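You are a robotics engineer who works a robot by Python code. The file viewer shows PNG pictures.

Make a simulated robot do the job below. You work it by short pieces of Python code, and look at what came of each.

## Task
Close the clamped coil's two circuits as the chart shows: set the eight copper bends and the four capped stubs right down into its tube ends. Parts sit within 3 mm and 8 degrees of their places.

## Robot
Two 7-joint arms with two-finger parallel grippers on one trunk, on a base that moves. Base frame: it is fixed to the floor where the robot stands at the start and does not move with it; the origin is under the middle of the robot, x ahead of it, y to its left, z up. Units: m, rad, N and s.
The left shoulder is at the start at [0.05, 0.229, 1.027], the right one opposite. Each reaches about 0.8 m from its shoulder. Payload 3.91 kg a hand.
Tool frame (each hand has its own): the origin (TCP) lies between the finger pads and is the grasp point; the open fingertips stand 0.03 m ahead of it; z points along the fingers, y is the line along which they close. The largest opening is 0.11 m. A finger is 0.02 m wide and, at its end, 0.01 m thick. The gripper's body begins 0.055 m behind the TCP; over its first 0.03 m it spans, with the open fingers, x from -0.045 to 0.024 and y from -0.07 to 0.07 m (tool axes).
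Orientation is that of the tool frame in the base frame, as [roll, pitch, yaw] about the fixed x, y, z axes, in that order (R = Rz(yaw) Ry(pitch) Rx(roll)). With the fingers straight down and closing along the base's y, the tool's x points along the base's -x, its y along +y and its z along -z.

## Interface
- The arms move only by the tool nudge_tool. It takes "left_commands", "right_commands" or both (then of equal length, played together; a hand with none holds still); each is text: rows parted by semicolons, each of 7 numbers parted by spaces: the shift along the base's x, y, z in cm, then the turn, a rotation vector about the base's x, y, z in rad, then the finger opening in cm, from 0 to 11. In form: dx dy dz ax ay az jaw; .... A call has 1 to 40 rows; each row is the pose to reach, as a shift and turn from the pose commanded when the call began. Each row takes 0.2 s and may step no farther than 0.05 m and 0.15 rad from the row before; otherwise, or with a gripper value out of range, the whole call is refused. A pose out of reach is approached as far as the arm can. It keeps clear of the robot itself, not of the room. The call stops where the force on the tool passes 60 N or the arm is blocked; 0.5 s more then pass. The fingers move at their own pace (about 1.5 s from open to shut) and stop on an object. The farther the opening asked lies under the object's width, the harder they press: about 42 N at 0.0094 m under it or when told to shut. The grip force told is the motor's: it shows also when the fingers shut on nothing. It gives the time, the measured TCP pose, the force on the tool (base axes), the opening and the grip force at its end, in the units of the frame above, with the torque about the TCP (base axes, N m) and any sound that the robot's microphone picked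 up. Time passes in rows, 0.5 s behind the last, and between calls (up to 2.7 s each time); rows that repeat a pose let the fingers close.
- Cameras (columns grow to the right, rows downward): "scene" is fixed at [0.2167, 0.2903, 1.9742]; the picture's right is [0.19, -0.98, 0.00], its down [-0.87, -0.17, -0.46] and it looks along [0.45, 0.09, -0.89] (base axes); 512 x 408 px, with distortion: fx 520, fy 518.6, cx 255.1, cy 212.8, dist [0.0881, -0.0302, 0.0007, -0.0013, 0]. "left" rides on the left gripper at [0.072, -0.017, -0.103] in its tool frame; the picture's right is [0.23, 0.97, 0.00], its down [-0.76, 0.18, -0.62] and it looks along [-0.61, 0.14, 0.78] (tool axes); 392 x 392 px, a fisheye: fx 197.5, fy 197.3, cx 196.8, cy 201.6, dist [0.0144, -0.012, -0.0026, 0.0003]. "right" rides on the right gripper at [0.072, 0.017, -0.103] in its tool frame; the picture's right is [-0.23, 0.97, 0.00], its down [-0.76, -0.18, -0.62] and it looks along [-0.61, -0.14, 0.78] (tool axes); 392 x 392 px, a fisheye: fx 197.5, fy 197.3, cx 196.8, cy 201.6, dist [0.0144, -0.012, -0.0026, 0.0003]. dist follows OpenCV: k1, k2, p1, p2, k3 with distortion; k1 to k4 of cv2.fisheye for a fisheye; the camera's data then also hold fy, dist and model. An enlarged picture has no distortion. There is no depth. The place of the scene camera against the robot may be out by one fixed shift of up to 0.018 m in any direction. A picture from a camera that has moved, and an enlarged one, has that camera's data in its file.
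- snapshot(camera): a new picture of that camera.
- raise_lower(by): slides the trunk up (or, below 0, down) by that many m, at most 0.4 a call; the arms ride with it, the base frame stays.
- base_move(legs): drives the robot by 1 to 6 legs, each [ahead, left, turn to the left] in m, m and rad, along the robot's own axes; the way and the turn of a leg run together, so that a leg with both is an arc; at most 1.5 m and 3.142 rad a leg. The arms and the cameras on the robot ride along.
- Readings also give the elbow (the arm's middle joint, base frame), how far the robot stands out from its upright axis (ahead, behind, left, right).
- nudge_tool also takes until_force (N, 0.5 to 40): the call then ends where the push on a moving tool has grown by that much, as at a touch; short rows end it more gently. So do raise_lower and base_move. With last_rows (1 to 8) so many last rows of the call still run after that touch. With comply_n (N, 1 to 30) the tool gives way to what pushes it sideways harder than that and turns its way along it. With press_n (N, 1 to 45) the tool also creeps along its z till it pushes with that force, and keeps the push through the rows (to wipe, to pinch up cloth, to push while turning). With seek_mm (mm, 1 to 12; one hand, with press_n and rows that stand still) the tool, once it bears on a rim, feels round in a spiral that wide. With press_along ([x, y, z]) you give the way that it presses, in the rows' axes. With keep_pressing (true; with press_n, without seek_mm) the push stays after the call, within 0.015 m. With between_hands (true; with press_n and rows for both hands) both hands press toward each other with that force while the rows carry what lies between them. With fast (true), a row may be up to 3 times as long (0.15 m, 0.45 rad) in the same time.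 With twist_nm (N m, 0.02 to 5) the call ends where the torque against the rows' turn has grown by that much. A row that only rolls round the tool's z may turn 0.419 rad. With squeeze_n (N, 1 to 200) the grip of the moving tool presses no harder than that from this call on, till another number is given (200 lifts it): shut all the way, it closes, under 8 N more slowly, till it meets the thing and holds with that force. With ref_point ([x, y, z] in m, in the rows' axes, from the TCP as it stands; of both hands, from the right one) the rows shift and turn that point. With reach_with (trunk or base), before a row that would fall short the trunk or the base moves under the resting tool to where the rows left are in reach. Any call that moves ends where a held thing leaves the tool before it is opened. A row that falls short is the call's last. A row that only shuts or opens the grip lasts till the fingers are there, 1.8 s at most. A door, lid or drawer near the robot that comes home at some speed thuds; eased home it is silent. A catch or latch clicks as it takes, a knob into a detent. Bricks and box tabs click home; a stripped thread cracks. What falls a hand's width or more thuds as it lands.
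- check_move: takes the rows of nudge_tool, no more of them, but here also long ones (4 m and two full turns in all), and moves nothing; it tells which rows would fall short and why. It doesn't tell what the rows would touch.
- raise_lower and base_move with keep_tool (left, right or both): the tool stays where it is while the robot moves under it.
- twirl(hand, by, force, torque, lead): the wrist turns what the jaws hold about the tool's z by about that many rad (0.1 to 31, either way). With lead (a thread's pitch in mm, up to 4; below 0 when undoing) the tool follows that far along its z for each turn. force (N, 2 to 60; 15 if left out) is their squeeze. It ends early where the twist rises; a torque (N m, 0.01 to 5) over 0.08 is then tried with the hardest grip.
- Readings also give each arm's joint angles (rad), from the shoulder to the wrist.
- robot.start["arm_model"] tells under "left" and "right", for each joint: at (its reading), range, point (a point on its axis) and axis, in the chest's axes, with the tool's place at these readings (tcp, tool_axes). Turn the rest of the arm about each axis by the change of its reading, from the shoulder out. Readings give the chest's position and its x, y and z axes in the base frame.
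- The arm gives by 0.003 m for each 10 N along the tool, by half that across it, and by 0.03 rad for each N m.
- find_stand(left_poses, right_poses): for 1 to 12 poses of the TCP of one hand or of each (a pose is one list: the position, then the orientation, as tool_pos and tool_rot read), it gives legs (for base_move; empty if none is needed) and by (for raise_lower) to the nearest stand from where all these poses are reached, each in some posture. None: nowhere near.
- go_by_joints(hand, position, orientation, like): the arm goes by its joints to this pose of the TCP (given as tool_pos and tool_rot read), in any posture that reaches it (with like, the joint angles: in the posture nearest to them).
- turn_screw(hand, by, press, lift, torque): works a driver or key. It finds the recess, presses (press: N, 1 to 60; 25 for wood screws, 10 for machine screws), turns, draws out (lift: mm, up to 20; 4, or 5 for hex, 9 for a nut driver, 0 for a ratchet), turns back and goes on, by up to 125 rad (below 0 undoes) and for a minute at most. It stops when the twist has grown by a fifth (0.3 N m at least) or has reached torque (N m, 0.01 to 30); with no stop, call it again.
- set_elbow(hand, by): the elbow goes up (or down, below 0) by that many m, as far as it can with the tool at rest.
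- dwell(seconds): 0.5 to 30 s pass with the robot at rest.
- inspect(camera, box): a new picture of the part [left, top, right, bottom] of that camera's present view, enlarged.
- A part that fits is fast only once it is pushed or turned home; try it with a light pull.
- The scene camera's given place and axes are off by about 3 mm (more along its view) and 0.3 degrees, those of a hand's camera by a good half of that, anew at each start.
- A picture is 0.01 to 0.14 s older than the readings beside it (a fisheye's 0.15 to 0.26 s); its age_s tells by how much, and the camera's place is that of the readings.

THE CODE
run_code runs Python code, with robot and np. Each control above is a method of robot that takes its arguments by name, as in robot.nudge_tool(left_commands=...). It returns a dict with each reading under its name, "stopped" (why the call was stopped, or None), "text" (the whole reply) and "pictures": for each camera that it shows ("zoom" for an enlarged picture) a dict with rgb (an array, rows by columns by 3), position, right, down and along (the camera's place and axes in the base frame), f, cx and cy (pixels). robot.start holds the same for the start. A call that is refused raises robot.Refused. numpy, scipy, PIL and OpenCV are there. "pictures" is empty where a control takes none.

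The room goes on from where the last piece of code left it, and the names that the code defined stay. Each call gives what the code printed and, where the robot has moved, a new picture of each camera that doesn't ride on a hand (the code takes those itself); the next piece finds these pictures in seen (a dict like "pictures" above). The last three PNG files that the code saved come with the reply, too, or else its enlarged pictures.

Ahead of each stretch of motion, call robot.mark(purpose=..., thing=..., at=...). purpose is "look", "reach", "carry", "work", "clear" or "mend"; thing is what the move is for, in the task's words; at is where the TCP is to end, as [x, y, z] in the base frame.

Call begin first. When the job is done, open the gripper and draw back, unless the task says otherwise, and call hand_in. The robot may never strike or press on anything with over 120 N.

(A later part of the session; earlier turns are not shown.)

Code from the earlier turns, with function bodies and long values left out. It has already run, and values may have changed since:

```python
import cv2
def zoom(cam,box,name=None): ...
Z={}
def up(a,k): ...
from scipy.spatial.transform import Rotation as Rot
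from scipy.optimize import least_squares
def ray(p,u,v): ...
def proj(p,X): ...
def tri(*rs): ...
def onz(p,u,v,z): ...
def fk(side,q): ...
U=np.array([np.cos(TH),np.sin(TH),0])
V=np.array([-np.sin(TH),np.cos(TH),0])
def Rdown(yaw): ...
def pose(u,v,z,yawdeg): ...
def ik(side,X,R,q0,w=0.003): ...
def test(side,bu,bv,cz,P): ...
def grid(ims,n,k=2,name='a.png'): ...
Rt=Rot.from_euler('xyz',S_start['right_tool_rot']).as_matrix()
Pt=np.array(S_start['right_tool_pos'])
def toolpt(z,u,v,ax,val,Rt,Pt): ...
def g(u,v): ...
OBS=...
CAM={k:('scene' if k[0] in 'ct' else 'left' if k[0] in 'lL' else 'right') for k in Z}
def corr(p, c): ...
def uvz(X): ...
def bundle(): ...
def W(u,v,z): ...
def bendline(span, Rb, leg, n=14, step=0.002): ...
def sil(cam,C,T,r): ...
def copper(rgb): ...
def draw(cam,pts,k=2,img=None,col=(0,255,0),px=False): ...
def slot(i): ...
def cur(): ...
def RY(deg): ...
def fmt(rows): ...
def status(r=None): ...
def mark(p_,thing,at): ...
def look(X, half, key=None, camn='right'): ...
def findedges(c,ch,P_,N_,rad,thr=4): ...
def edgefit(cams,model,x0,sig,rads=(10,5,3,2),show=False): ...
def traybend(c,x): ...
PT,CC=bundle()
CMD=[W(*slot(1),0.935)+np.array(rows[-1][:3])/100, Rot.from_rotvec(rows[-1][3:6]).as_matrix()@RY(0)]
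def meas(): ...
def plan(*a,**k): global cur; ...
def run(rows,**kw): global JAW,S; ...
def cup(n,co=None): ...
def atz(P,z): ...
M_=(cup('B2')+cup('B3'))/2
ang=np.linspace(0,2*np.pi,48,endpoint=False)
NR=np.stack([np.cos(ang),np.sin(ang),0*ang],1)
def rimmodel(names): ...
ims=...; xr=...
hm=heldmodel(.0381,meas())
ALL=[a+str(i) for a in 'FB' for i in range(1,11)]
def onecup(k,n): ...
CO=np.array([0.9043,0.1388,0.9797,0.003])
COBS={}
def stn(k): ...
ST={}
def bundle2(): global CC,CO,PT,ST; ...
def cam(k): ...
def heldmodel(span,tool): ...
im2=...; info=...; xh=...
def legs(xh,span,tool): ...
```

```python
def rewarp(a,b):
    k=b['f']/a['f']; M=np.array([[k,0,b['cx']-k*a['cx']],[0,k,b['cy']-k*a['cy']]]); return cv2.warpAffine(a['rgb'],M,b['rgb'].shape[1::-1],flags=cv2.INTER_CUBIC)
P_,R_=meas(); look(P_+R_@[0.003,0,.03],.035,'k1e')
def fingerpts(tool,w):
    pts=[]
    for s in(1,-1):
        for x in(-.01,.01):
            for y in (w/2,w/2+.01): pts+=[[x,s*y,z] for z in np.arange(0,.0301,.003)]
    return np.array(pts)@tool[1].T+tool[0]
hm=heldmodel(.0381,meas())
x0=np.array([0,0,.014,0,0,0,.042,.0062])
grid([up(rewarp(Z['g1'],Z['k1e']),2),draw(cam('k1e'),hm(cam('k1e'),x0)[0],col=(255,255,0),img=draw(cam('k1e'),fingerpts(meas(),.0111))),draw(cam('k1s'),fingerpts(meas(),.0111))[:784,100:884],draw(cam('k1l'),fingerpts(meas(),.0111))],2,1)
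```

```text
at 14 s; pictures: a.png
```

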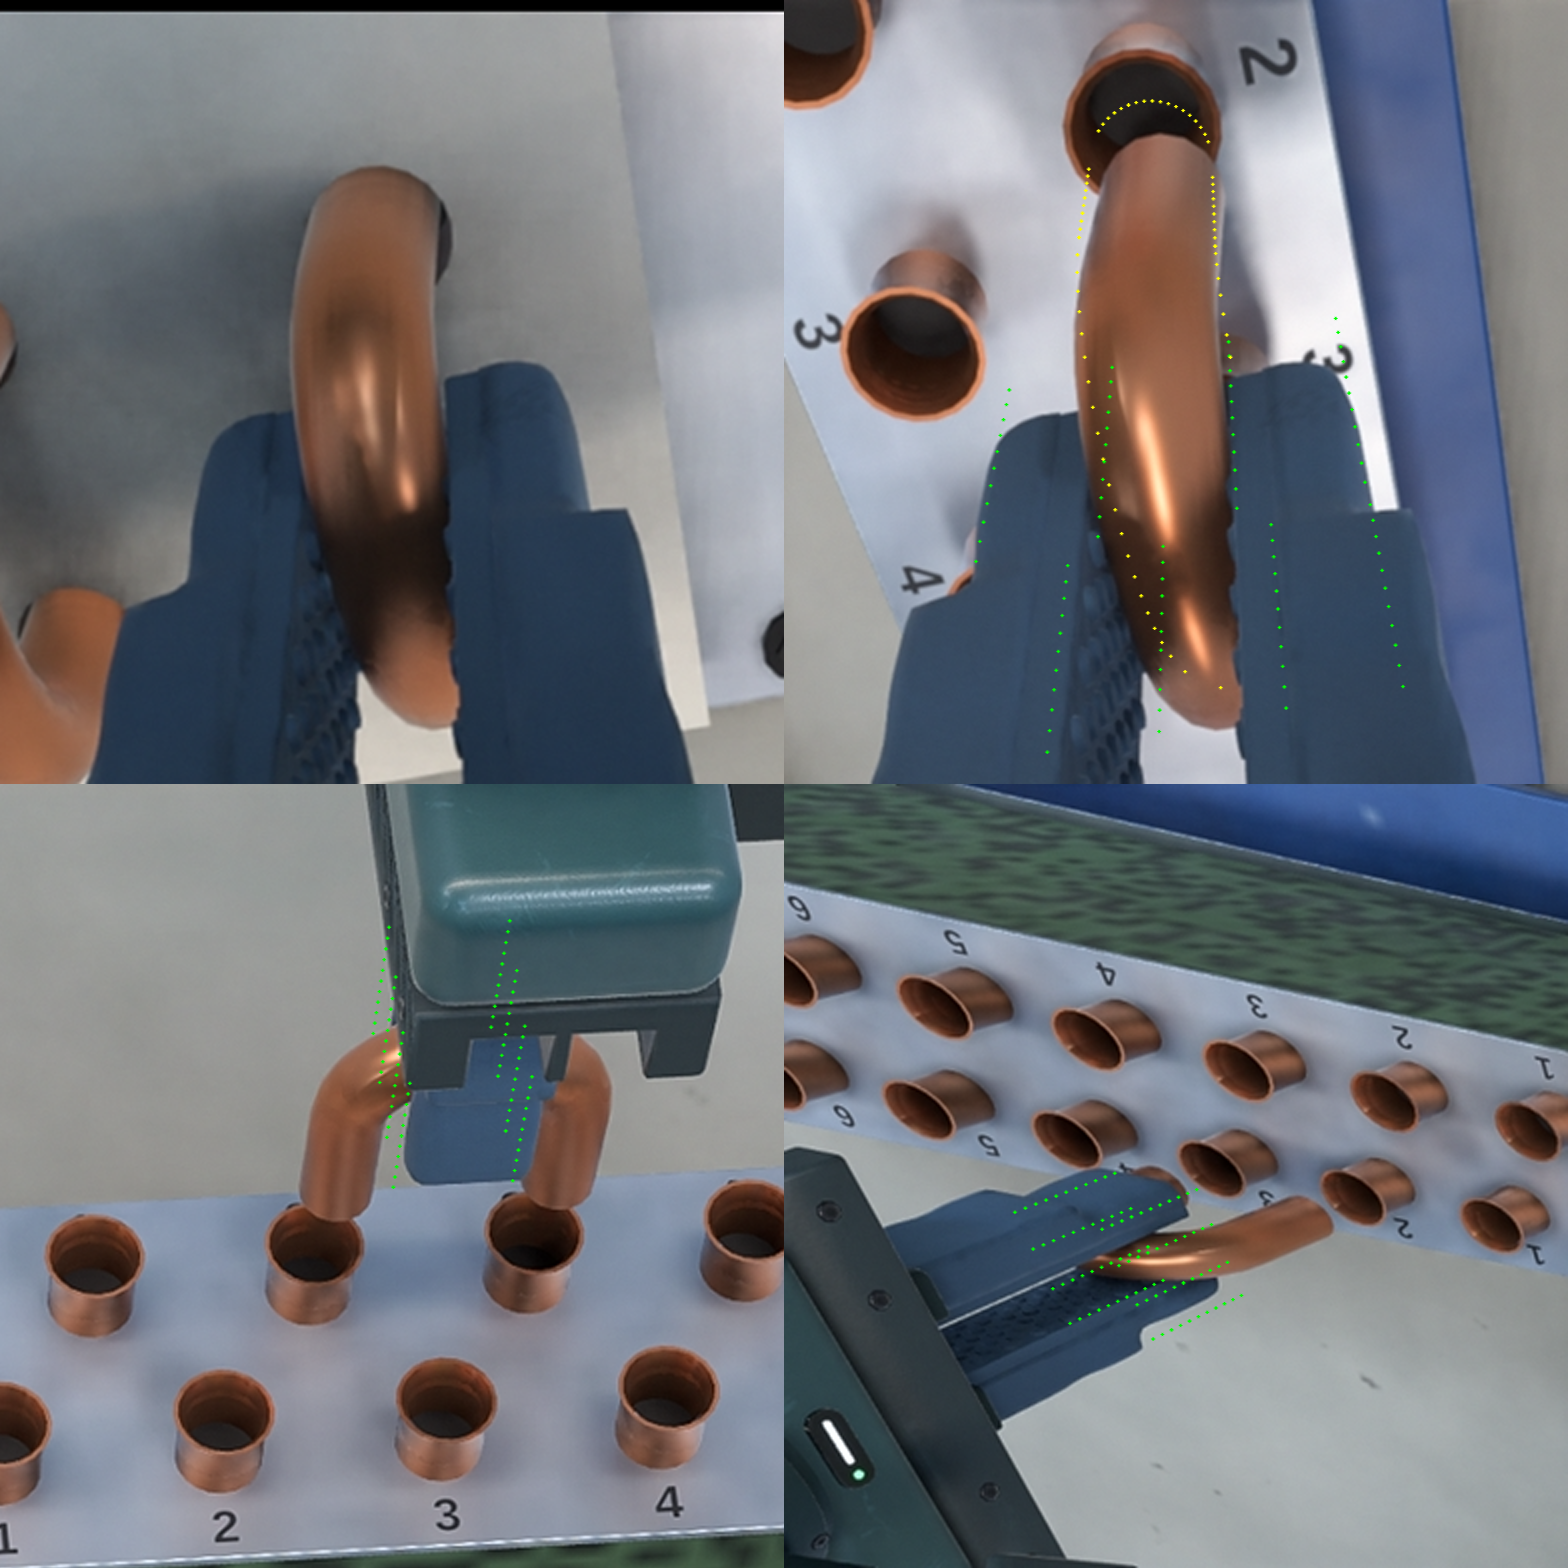

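```python
def bendline(span,Rb,leg,n=24,step=.002):
    h=span/2; C=[];T=[]
    for z in np.arange(-leg,-Rb,step): C.append([-h,0,z]);T.append([0,0,1])
    for a in np.linspace(0,np.pi/2,n,endpoint=False): C.append([-h+Rb-Rb*np.cos(a),0,-Rb+Rb*np.sin(a)]);T.append([np.sin(a),0,np.cos(a)])
    if h-Rb>.002:
        for x in np.linspace(-h+Rb,0,7,endpoint=False): C.append([x,0,0]);T.append([1,0,0])
    C=np.array(C,float);T=np.array(T,float)
    return np.vstack([C,[[0,0,0]],(C*[-1,1,1])[::-1]]),np.vstack([T,[[1,0,0]],(T*[1,1,-1])[::-1]])
x,info,ims=edgefit([cam(k) for k in ['h1a','Lb','r1','Rb','l1','t1']],traybend,[*slot(1),.865,0,0,0,.0381,.01905,.0061],[.002,.002,.002,.02,.003,.01,1e-5,1e-6,.0003],show=True);print(x*1000,info)
grid([ims[0],ims[2],ims[4],draw(cam('g1'),traybend(cam('g1'),x)[0])],2,1)
for k in ('h1a','g1','k1e'):
    z=Z[k];P_,R_=z['tool']; print(k,R_.T@(z['position']-P_)*1000,R_.T@z['along'],R_.T@z['right'],z['age_s'],z['f'],z['cx'],z['cy'])
z=Z['fo1'];print(Rt.T@(z['position']-Pt)*1000,Rt.T@z['along'],Rt.T@z['right'])
print(robot.snapshot(camera='right').keys())
```

```text
[719.4268 354.3174 866.1311   2.9716   2.2897   5.0641  38.0991  19.05     6.0518] (517, 0.25)
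h1a [  73.6177   16.8128 -102.7139] [-0.6067 -0.1408  0.7823] [-0.227   0.9739 -0.0008] 0.19 772.6 201.6 448.9
g1 [  72.9469   15.0443 -103.8061] [-0.6072 -0.1389  0.7823] [-0.2273  0.9738 -0.0035] 0.177 692.3 184.9 316.7
k1e [  70.6859   16.5195 -104.4411] [-0.6075 -0.1406  0.7818] [-0.2255  0.9743 -0.0001] 0.186 785.8 201.7 365.3
[  73.4135   17.0178 -103.4166] [-0.6081 -0.1418  0.781 ] [-0.2272  0.9739 -0.0002]
dict_keys(['stopped', 'text', 'taken', 'pictures'])
at 14 s; pictures: a.png
```

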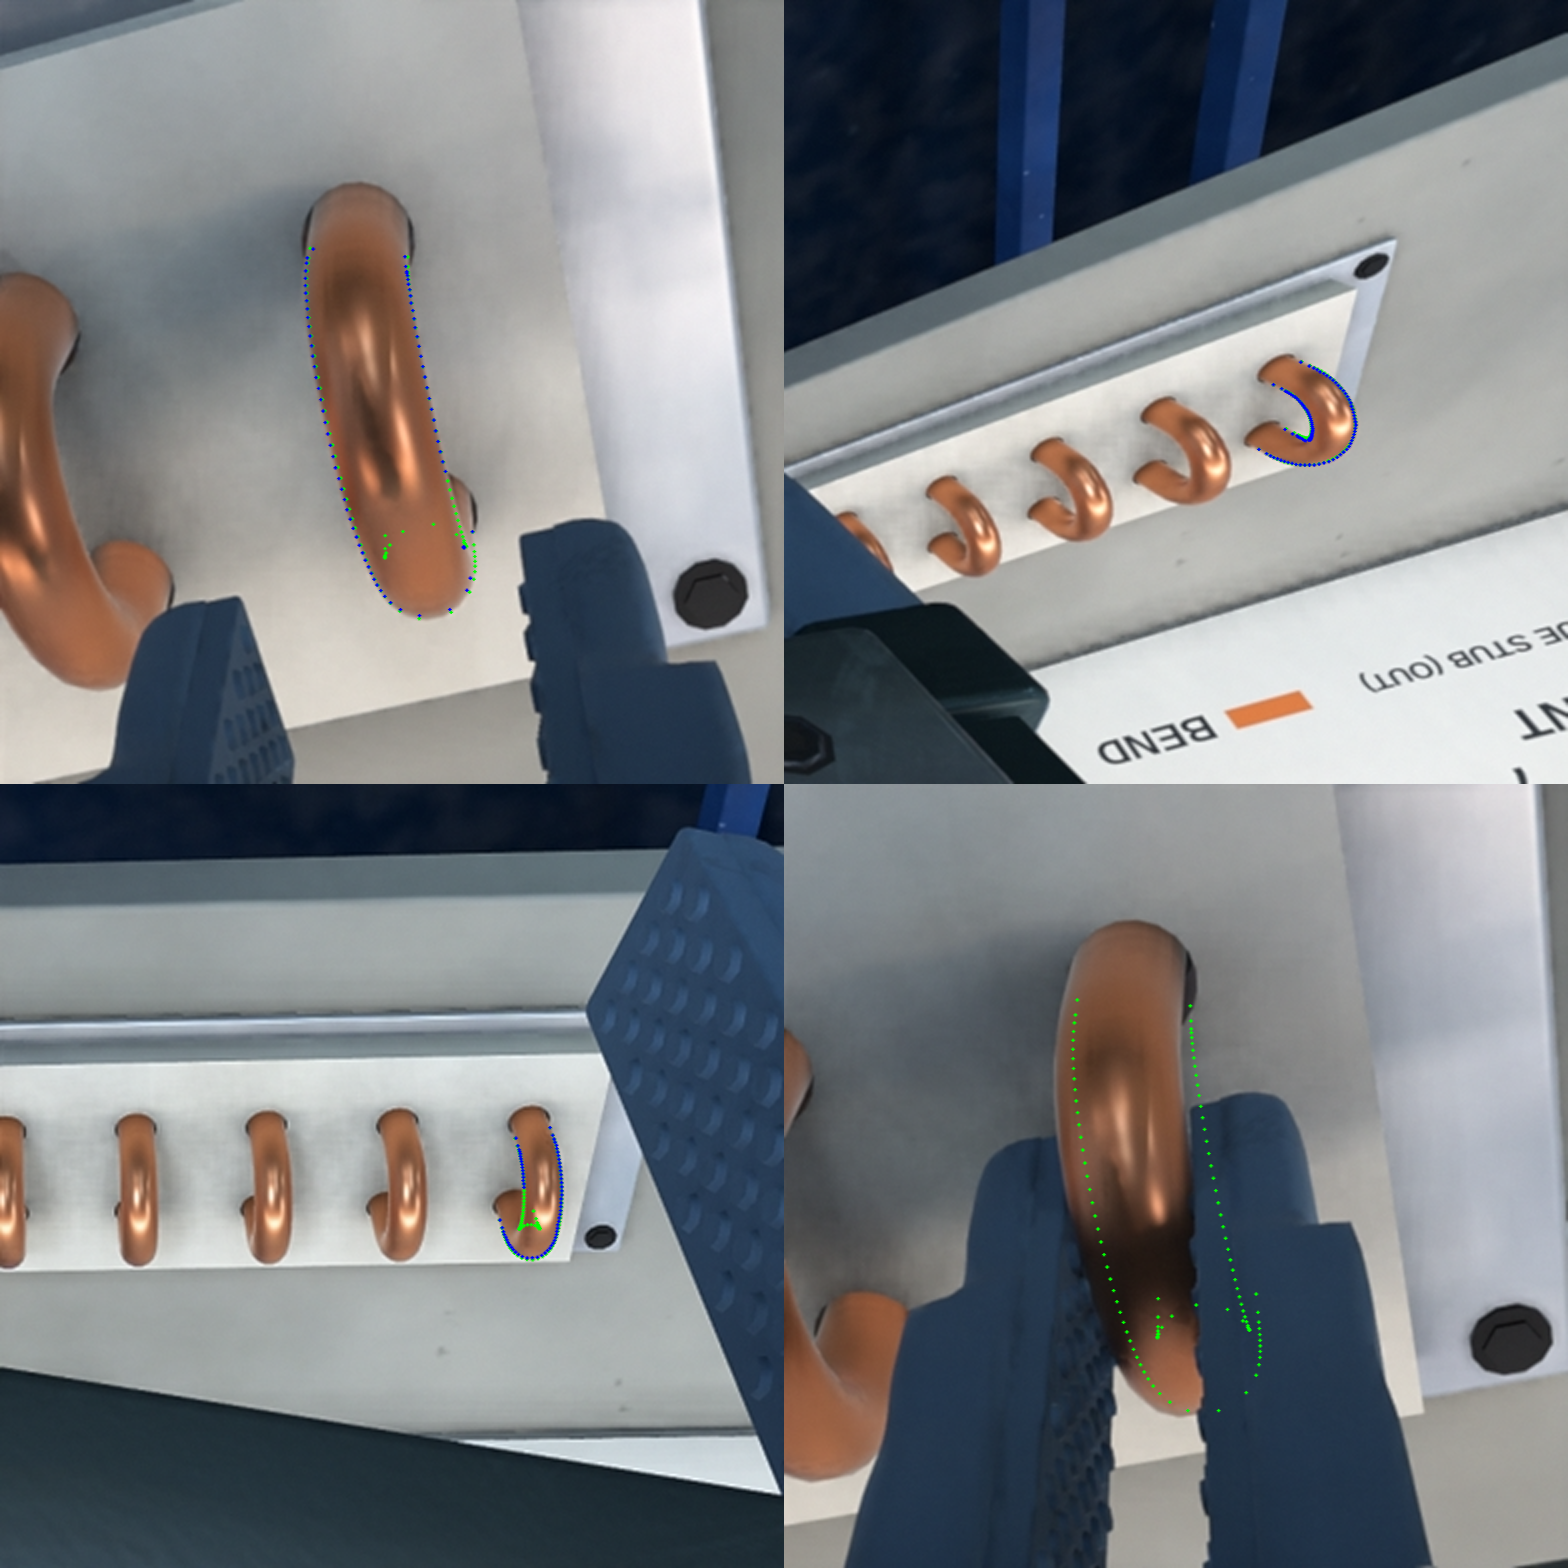

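```python
def axes(z):
    A=np.stack([z['right'],z['down'],z['along']],1); u_,_,vt=np.linalg.svd(A); return u_@vt
MR=Rt.T@axes(Z['fo1']); MP=Rt.T@(Z['fo1']['position']-Pt)
def toolof(z):
    R_=axes(z)@MR.T; return z['position']-R_@MP,R_
def tstr(t):
    e=Rot.from_matrix(t[1]@RY(0).T).as_euler('zyx',degrees=True); zt=t[1][:,2]
    return '%s yaw %.2f lean %.2f %.2f'%(np.round(uvz(t[0])*1000,1),e[0],np.degrees(zt@U),np.degrees(zt@V))
for k in ('h1a','h1b','h1d','g1','k1a','k1b','k1c','k1d','k1e'): print(k,tstr(toolof(Z[k])),'|',tstr(Z[k]['tool']))
print('cmd',tstr(CMD))
r=robot.snapshot(camera='right');print(r['taken'],r['text'],tstr(toolof(r['pictures']['right'])))
T_=toolof(Z['k1e'])
xh,info,im2=edgefit([cam(k) for k in ('k1a','k1c','k1e','k1s','k1l')],heldmodel(.0381,T_),[0,0,.013,0,0,0,.043,.0062],[.001,.001,.002,.03,.03,.01,.005,.0003],rads=(8,6,4,3,2),show=True)
print(xh*1000,info)
print(uvz(legs(xh,.0381,T_)-[cup('B2'),cup('B3')])*1000)
grid([im2[2],draw(cam('k1e'),fingerpts(T_,.0111)),im2[3][:784,100:884],draw(cam('k1s'),fingerpts(T_,.0111))[:784,100:884]],2,1)
```

```text
h1a [720.2 355.4 935. ] yaw -0.24 lean -0.04 0.27 | [720.6 355.5 935.9] yaw -0.26 lean 0.06 0.21
h1b [720.2 355.4 935. ] yaw -0.24 lean -0.04 0.27 | [720.6 355.5 935.9] yaw -0.26 lean 0.06 0.21
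h1d [720.2 355.4 935. ] yaw -0.24 lean -0.04 0.27 | [720.6 355.5 935.9] yaw -0.26 lean 0.06 0.21
g1 [718.6 353.1 879.7] yaw 0.26 lean -0.01 -0.28 | [718.3 354.7 879.4] yaw 0.26 lean 0.06 -0.49
k1a [ 938.1   60.6 1050. ] yaw -89.72 lean 0.16 -0.17 | [ 938.4   63.3 1049. ] yaw -89.82 lean 0.15 -0.23
k1b [ 938.1   60.6 1050. ] yaw -89.72 lean 0.16 -0.17 | [ 938.4   63.3 1049. ] yaw -89.82 lean 0.15 -0.23
k1c [ 938.1   60.6 1050. ] yaw -89.72 lean 0.16 -0.17 | [ 938.4   63.3 1049. ] yaw -89.82 lean 0.15 -0.23
k1d [ 938.1   60.6 1050. ] yaw -89.72 lean 0.16 -0.17 | [ 938.4   63.3 1049. ] yaw -89.82 lean 0.15 -0.23
k1e [ 938.1   60.6 1050. ] yaw -89.72 lean 0.16 -0.17 | [ 938.4   63.3 1049. ] yaw -89.82 lean 0.15 -0.23
cmd [ 937.9   62.2 1050. ] yaw -89.90 lean -0.00 -0.00
 taken [ 938.1   60.6 1050. ] yaw -89.72 lean 0.16 -0.17
[ -0.9546  -0.9677  11.2387 -49.2965  14.0064 -18.749   44.7645   6.0837] (389, 0.32)
[[ 1.7694 -2.4807 13.3795]
 [ 2.4938 -2.4676 12.9764]]
at 14 s; pictures: a.png
```

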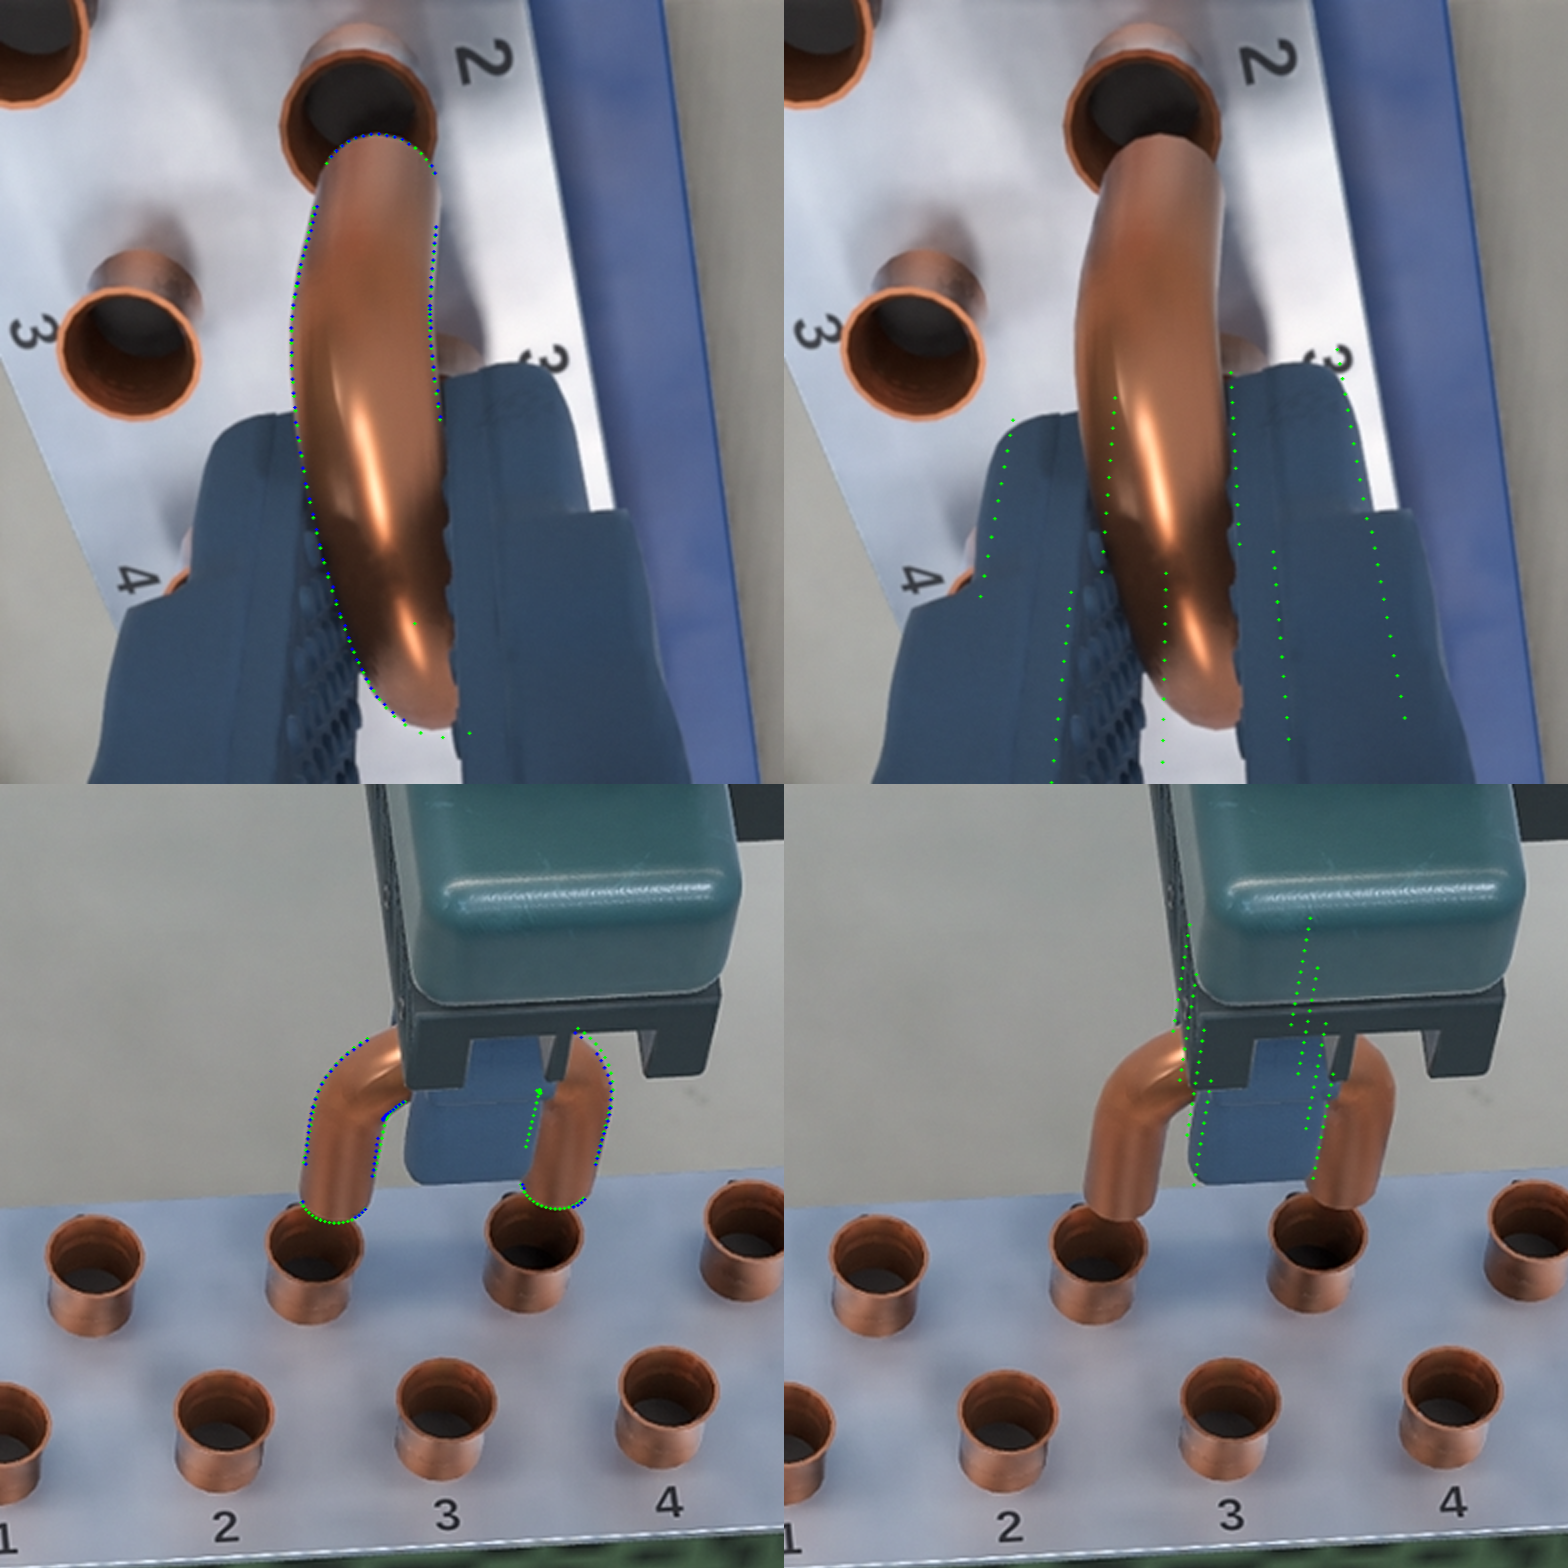

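```python
xh,info,im2=edgefit([cam(k) for k in ('k1a','k1c','k1e','k1s','k1l')],heldmodel(.0381,T_),[-.0008,0,.0133,-.03,0,0,.043,.0062],[.0003,.001,.0003,.03,.001,.002,.005,.0003],rads=(8,6,4,3,2),show=True)
print(xh*1000,info)
print(uvz(legs(xh,.0381,T_)-[cup('B2'),cup('B3')])*1000)
def target(xh,a,b,h):
    # tool pose that stands the held bend upright with its leg ends h over the rims; a = tube on the camera's side
    d=cup(a)-cup(b); d/=np.linalg.norm(d); z=np.array([0,0,-1.]); Rb=np.stack([d,np.cross(z,d),z],1)
    R_=Rb@Rot.from_rotvec(xh[3:6]).as_matrix().T; O=(cup(a)+cup(b))/2+[0,0,h+xh[6]]
    return O-R_@xh[:3],R_
def sync(t): CMD[0]=t[0].copy();CMD[1]=t[1].copy()
sync(T_); tg=target(xh,'B2','B3',.0025); print(tstr(tg))
run(plan([tg[0]],tg[1],nmin=3,acc=1.5))
def views(key,X,span=.0381):
    P_,R_=CMD
    a=look(P_+R_@[0.003+(span-.0381)*.3,0,.033],.04+(span-.0381)*.4,key+'a');b=look(P_+R_@[0.045,0,.06],.06,key+'b');s=look(X+[0,0,.015],.085,key+'s','scene')
    t=toolof(a); print('tool',tstr(t)); return t
T_=views('k2',M_)
x2,info,im2=edgefit([cam(k) for k in ('k2a','k2s')],heldmodel(.0381,T_),xh,[.0003,.001,.0003,.03,.001,.002,.0005,.0003],rads=(4,3,2),show=True)
print(x2*1000,info);print(uvz(legs(x2,.0381,T_)-[cup('B2'),cup('B3')])*1000)
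xr,info,ims=edgefit([cam(k) for k in ('k2a','k2b')],rimmodel(['F1','B1','F2','F3']),[*CO,.0086,.0075],[.002,.002,.0001,.0001,.001,.001],rads=(8,4,3,2),show=True);print((xr[:4]-CO)*1000)
grid([up(Z['k2a']['rgb'],2),ims[1],up(Z['k2s']['rgb'],2)[:784,100:884]],2,1)
```

```text
[ -0.4288  -1.195   12.0696 -49.333    0.8985  -1.9367  43.8148   6.0689] (399, 0.49)
[[ 1.8299 -2.5558 13.2515]
 [ 1.9006 -2.5548 13.3301]]
[ 939.1   63.1 1039.1] yaw -89.80 lean -2.83 -0.06
t 15.3 uvz [0.9387 0.0654 1.0396] yaw -89.81 lean(u,v) deg -2.55 -0.12 F [-0.2  0.5 -0.4] T [0.01 0.04 0.01] w 0.0111 42.1 stop None
   | right joints allow a turn about the tool's z of: [4.014, -2.269]
   cmd [0.9391 0.0631 1.0391]
tool [ 939.3   64.6 1039.7] yaw -89.87 lean -2.60 -0.05
[ -1.2503  -1.1309  12.9653 -45.2068   0.1356  -1.2953  43.7553   6.0153] (177, 0.25)
[[0.228  0.6868 2.2184]
 [0.1614 0.687  2.2424]]
[-1.4569  1.2294 -0.1383 -0.0082]
at 15 s; pictures: scene, a.png
```

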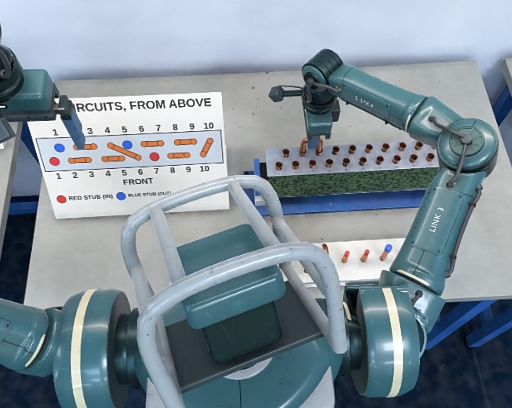

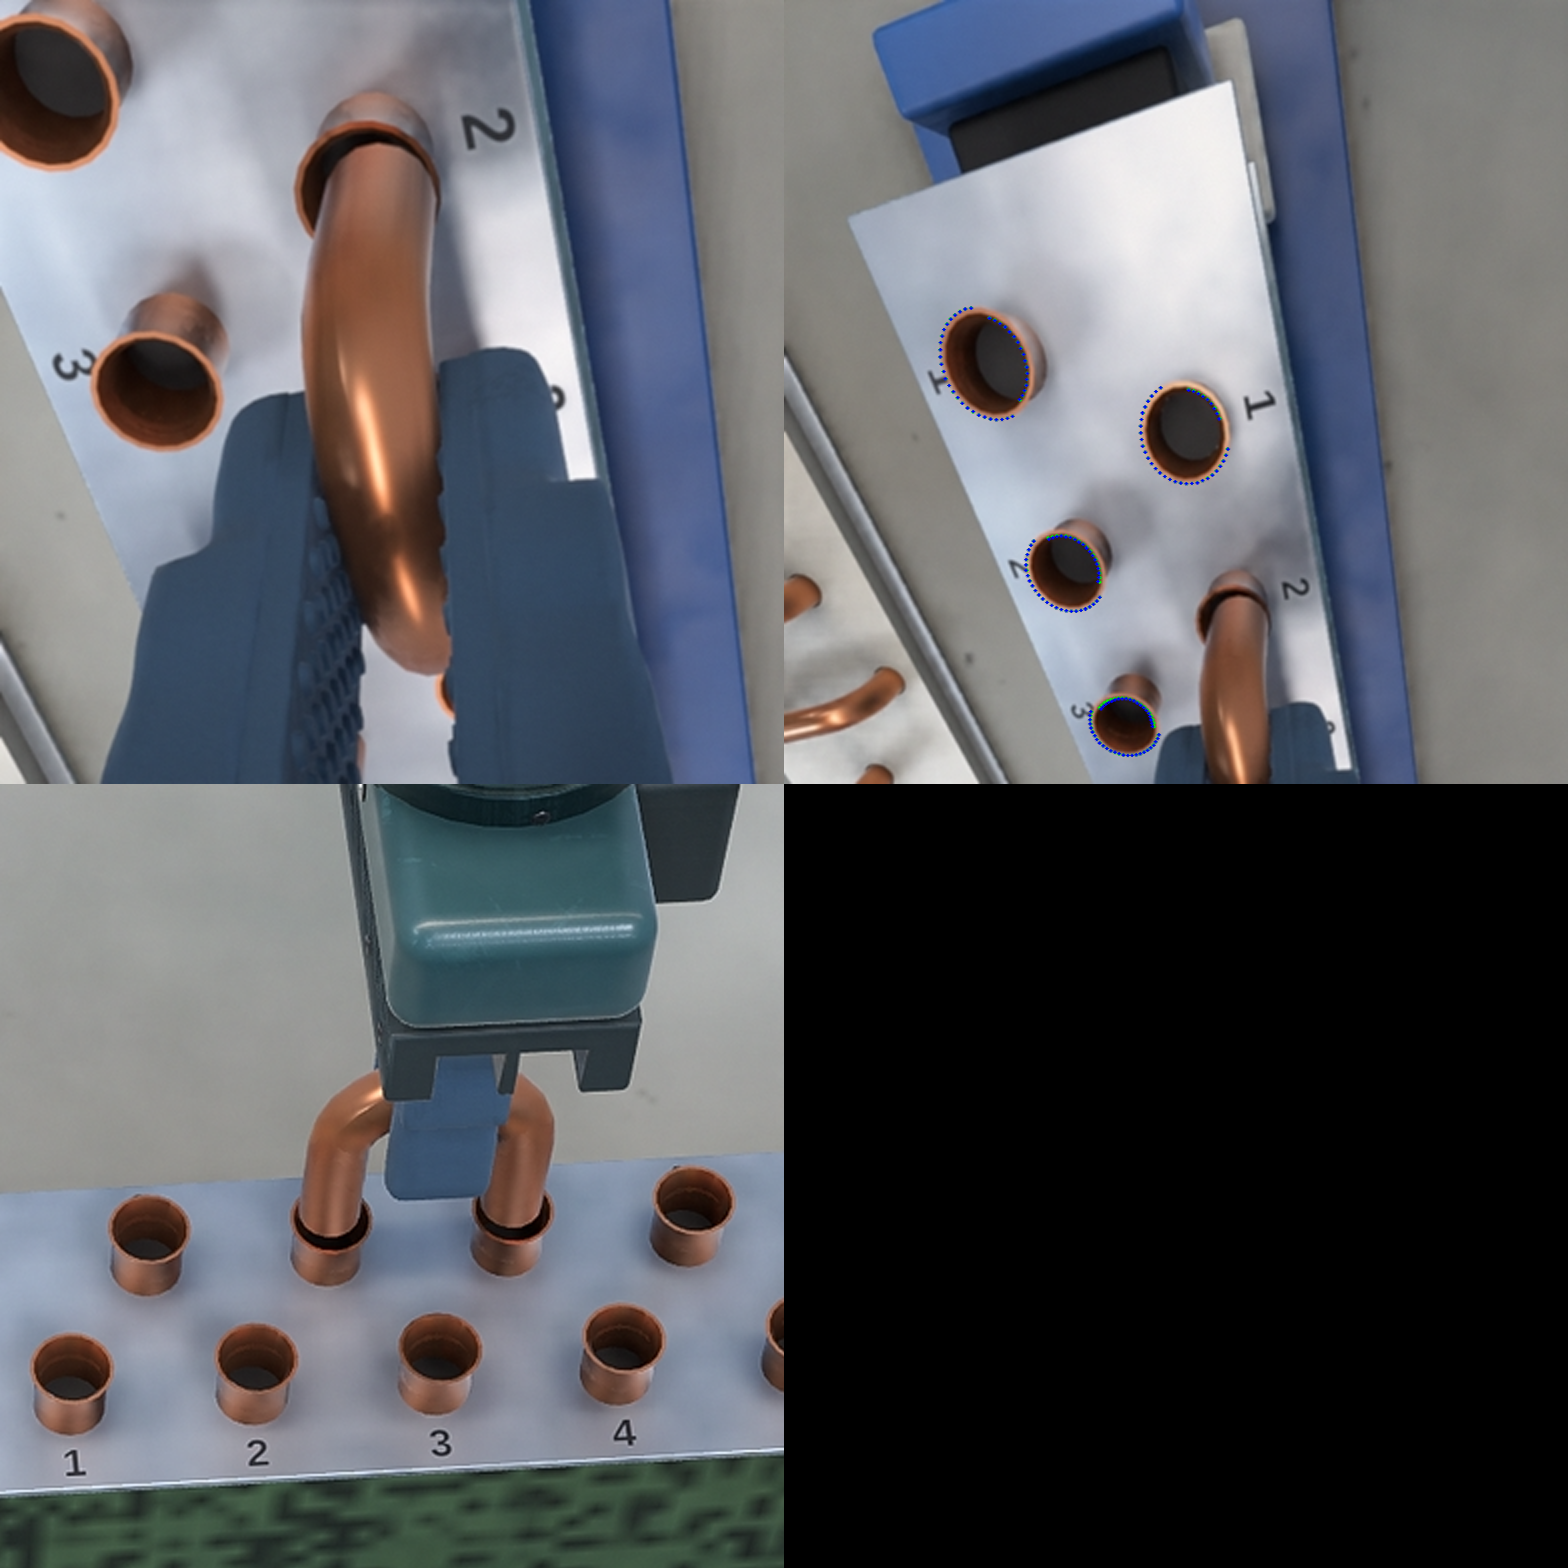

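```python
T_=views('k3',M_)
for kk in ('k2','k3'):
  for ks in ((kk+'a',),(kk+'b',)):
    xr,info,ims=edgefit([cam(k) for k in ks],rimmodel(['F1','B1','F2','F3']),[*CO,.0086,.0075],[.002,.002,.0001,.0001,.001,.001],rads=(8,4,3,2),show=True);print(ks,(xr[:4]-CO)*1000,info,Z[ks[0]]['age_s'])
  xr,info,ims=edgefit([cam(kk+'s')],rimmodel(['F1','B1','F2','F3','F4','B4']),[*CO,.0086,.0075],[.002,.002,.0001,.0001,.001,.001],rads=(8,4,3,2),show=True);print('s',(xr[:4]-CO)*1000,info)
for k in ('k1a','k1e'):
    xr,info,ims=edgefit([cam(k)],rimmodel(['F1','B1','F2','F3']),[*CO,.0086,.0075],[.002,.002,.0001,.0001,.001,.001],rads=(8,4,3,2),show=True);print(k,(xr[:4]-CO)*1000,info)
print(abs(Z['k2a']['rgb'].astype(int)-Z['k3a']['rgb']).mean(),abs(Z['k2s']['rgb'].astype(int)-Z['k3s']['rgb']).mean())
grid([up(Z['k3a']['rgb'],2),draw(cam('k3s'),fingerpts(T_,.0111))[:784,100:884]],2,1)
```

```text
tool [ 939.3   64.6 1039.7] yaw -89.87 lean -2.60 -0.05
('k2a',) [-1.3873  1.2834  0.0112 -0.0079] (71, 0.05) 0.188
('k2b',) [-1.4085  1.2225 -0.0263 -0.0185] (174, 0.02) 0.188
s [-0.0865  0.0064  0.0156  0.0016] (273, 0.22)
('k3a',) [-1.3949  1.2849  0.0169 -0.0062] (71, 0.03) 0.188
('k3b',) [-1.4085  1.217  -0.0298 -0.0154] (174, 0.01) 0.188
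s [-0.0857  0.0097  0.0177 -0.0005] (273, 0.01)
k1a [ 0.0628 -0.006   0.0404 -0.0014] (69, 0.01)
k1e [ 0.0666 -0.0008  0.0033 -0.002 ] (55, 0.03)
5.686940337359434 0.8111089939024391
at 15 s; pictures: a.png
```

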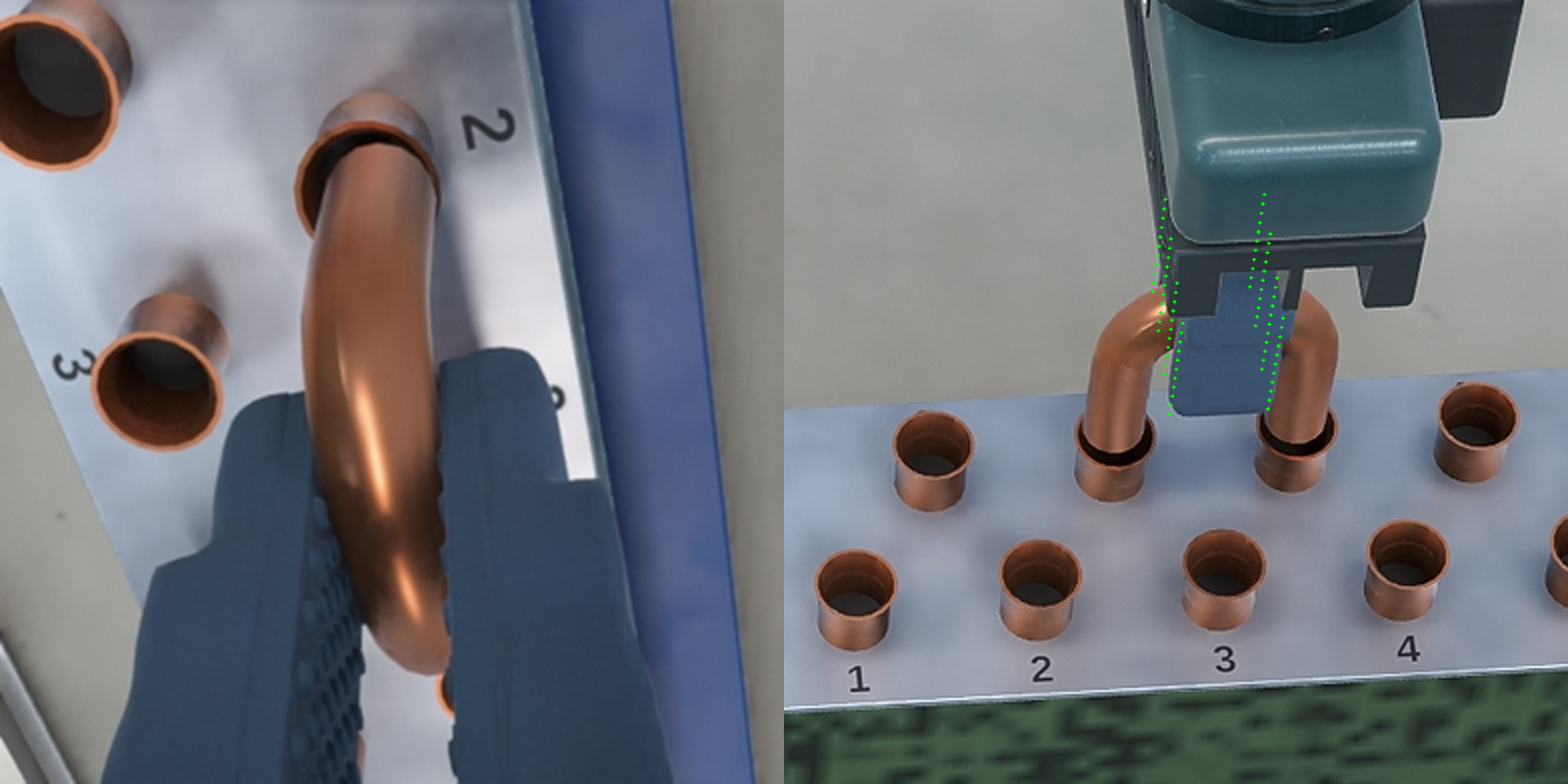

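```python
def wcorr(c,x,piv):
    R_=Rot.from_rotvec(x[3]*U+x[4]*V+[0,0,x[5]]).as_matrix(); q=dict(c)
    q['position']=piv+R_@(c['position']-piv)+W(*x[:3])
    for a in('right','down','along'): q[a]=R_@c[a]
    return q
def locate(keys,names,show=False,srot=.002):
    cs=[corr(Z[k],CC[['right','left','scene'].index(CAM[k])]) for k in keys]; piv=cs[0]['position']; rm=rimmodel(names)
    def m(c,x):
        P_,N_=rm(c,np.r_[CO,x[6:8]]); R_=Rot.from_rotvec(x[3]*U+x[4]*V+[0,0,x[5]]).as_matrix()
        return (P_-piv-W(*x[:3]))@R_+piv,N_@R_
    x,info,ims=edgefit(cs,m,[0]*6+[.0086,.0075],[.001]*3+[srot]*3+[.0002]*2,rads=(12,6,3,2),show=show)
    print('locate',keys,np.round(x*1000,2),info)
    return (lambda k:wcorr(corr(Z[k],CC[['right','left','scene'].index(CAM[k])]),x,piv)),ims
f1,_=locate(['k1a','k1b','k1c'],['F1','B1','F2','F3']); f2,_=locate(['k2a','k2b'],['F1','B1','F2','F3']); fl,_=locate(['k1l'],['F2','F3','F4','F5','B1','B4','B5'])
MP=np.array([.0722,.0168,-.1033])
_c=corr(Z['fo1'],CC[0]); MRc=Rt.T@axes(_c); MPc=MP+Rt.T@(_c['position']-Z['fo1']['position'])
def toolc(c): R_=axes(c)@MRc.T; return c['position']-R_@MPc,R_
t1=toolc(f1('k1a'));t2=toolc(f2('k2a'));print(tstr(t1));print(tstr(t2))
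look(M_+[0,0,.02],.07,'k2l','left'); fl2,_=locate(['k2l'],['F2','F3','F4','F5','B1','B5'])
for t,cs in ((t1,[f1('k1a'),f1('k1e'),cam('k1s'),fl('k1l')]),(t2,[f2('k2a'),cam('k2s'),fl2('k2l')])):
    x2,info,im2=edgefit(cs,heldmodel(.0381,t),[-.0008,0,.0133,-.03,0,0,.043,.0062],[.002,.002,.002,.03,.005,.005,.005,.0003],rads=(8,6,4,3,2),show=True)
    print(x2*1000,info);print(uvz(legs(x2,.0381,t)-[cup('B2'),cup('B3')])*1000)
grid([im2[0],im2[1][:784,100:884],im2[2]],2,1)
```

```text
locate ['k1a', 'k1b', 'k1c'] [ 0.18 -0.14  0.63  0.19  0.87 -1.82  8.62  7.52] (283, 0.24)
locate ['k2a', 'k2b'] [ 1.37 -1.2   0.36  0.11 -0.69  0.39  8.66  7.43] (246, 0.22)
locate ['k1l'] [-0.47  0.72  0.33 -0.1  -0.33  0.1   8.66  7.21] (289, 0.03)
[ 938.3   61.7 1050.7] yaw -89.82 lean 0.11 -0.16
[ 940.9   64.6 1040.2] yaw -89.85 lean -2.56 -0.05
locate ['k2l'] [-0.27  1.03  0.07 -0.07 -0.17  0.14  8.64  7.24] (245, 0.09)
[ -1.7573  -1.2978  12.5826 -49.8079   5.975   -5.1235  43.9252   6.0717] (314, 0.43)
[[ 1.8471 -2.5265 13.479 ]
 [ 1.9752 -2.525  13.3601]]
[ -1.7134  -1.6815  14.6832 -69.8346  -3.899    1.8178  45.8134   6.0341] (240, 0.47)
[[ 2.5093  0.0556 -1.1529]
 [ 2.3405  0.056  -0.9778]]
at 15 s; pictures: a.png
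```

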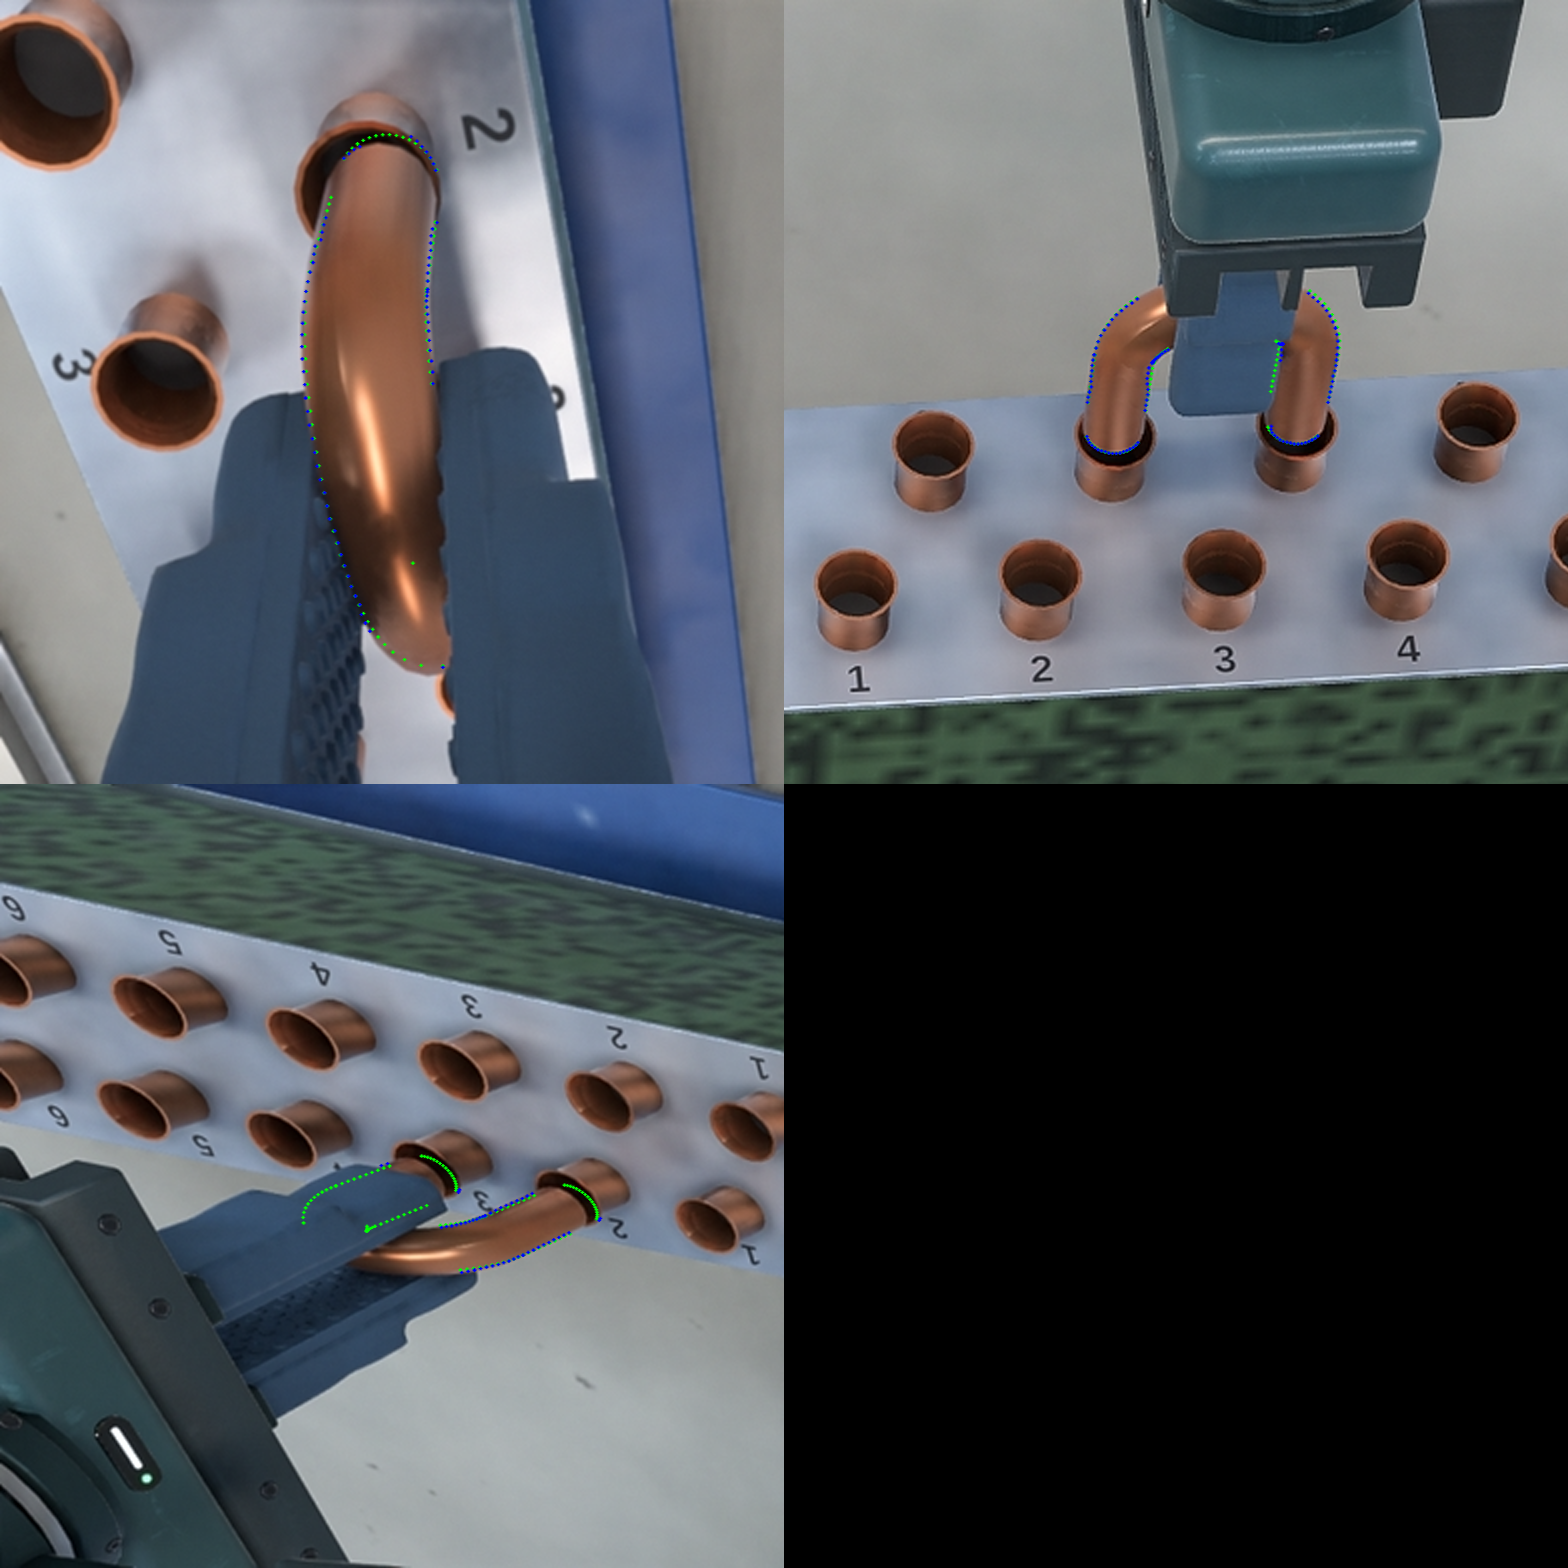

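```python
xh,info,_=edgefit([f1('k1a'),f1('k1e'),cam('k1s'),fl('k1l')],heldmodel(.0381,t1),[-.0008,0,.0133,-.03,0,0,.043,.0062],[.002,.002,.002,.03,.005,.005,.005,.0003],rads=(8,6,4,3,2))
print(uvz(legs(xh,.0381,t2)-[cup('B2'),cup('B3')])*1000)
def crop(c,pts,X,h=55,k=5):
    im=draw(c,pts,k=k); a=((proj(c,X)[0]+.5)*k).astype(int); im=np.pad(im,((h*k,h*k),(h*k,h*k),(0,0))); return im[a[1]:a[1]+2*h*k,a[0]:a[0]+2*h*k]
ims=[]
for t,cs in ((t1,[f1('k1a'),cam('k1s'),fl('k1l')]),(t2,[f2('k2a'),cam('k2s'),fl2('k2l')])):
    for c in cs: ims.append(crop(c,np.vstack([heldmodel(.0381,t)(c,xh)[0],rimmodel(['B2'])(c,np.r_[CO,.0086,.0075])[0]]),legs(xh,.0381,t)[0],h=52))
grid(ims,3,1)
```

```text
[[1.9284 0.462  2.9932]
 [2.0181 0.4636 2.7877]]
at 15 s; pictures: a.png
```

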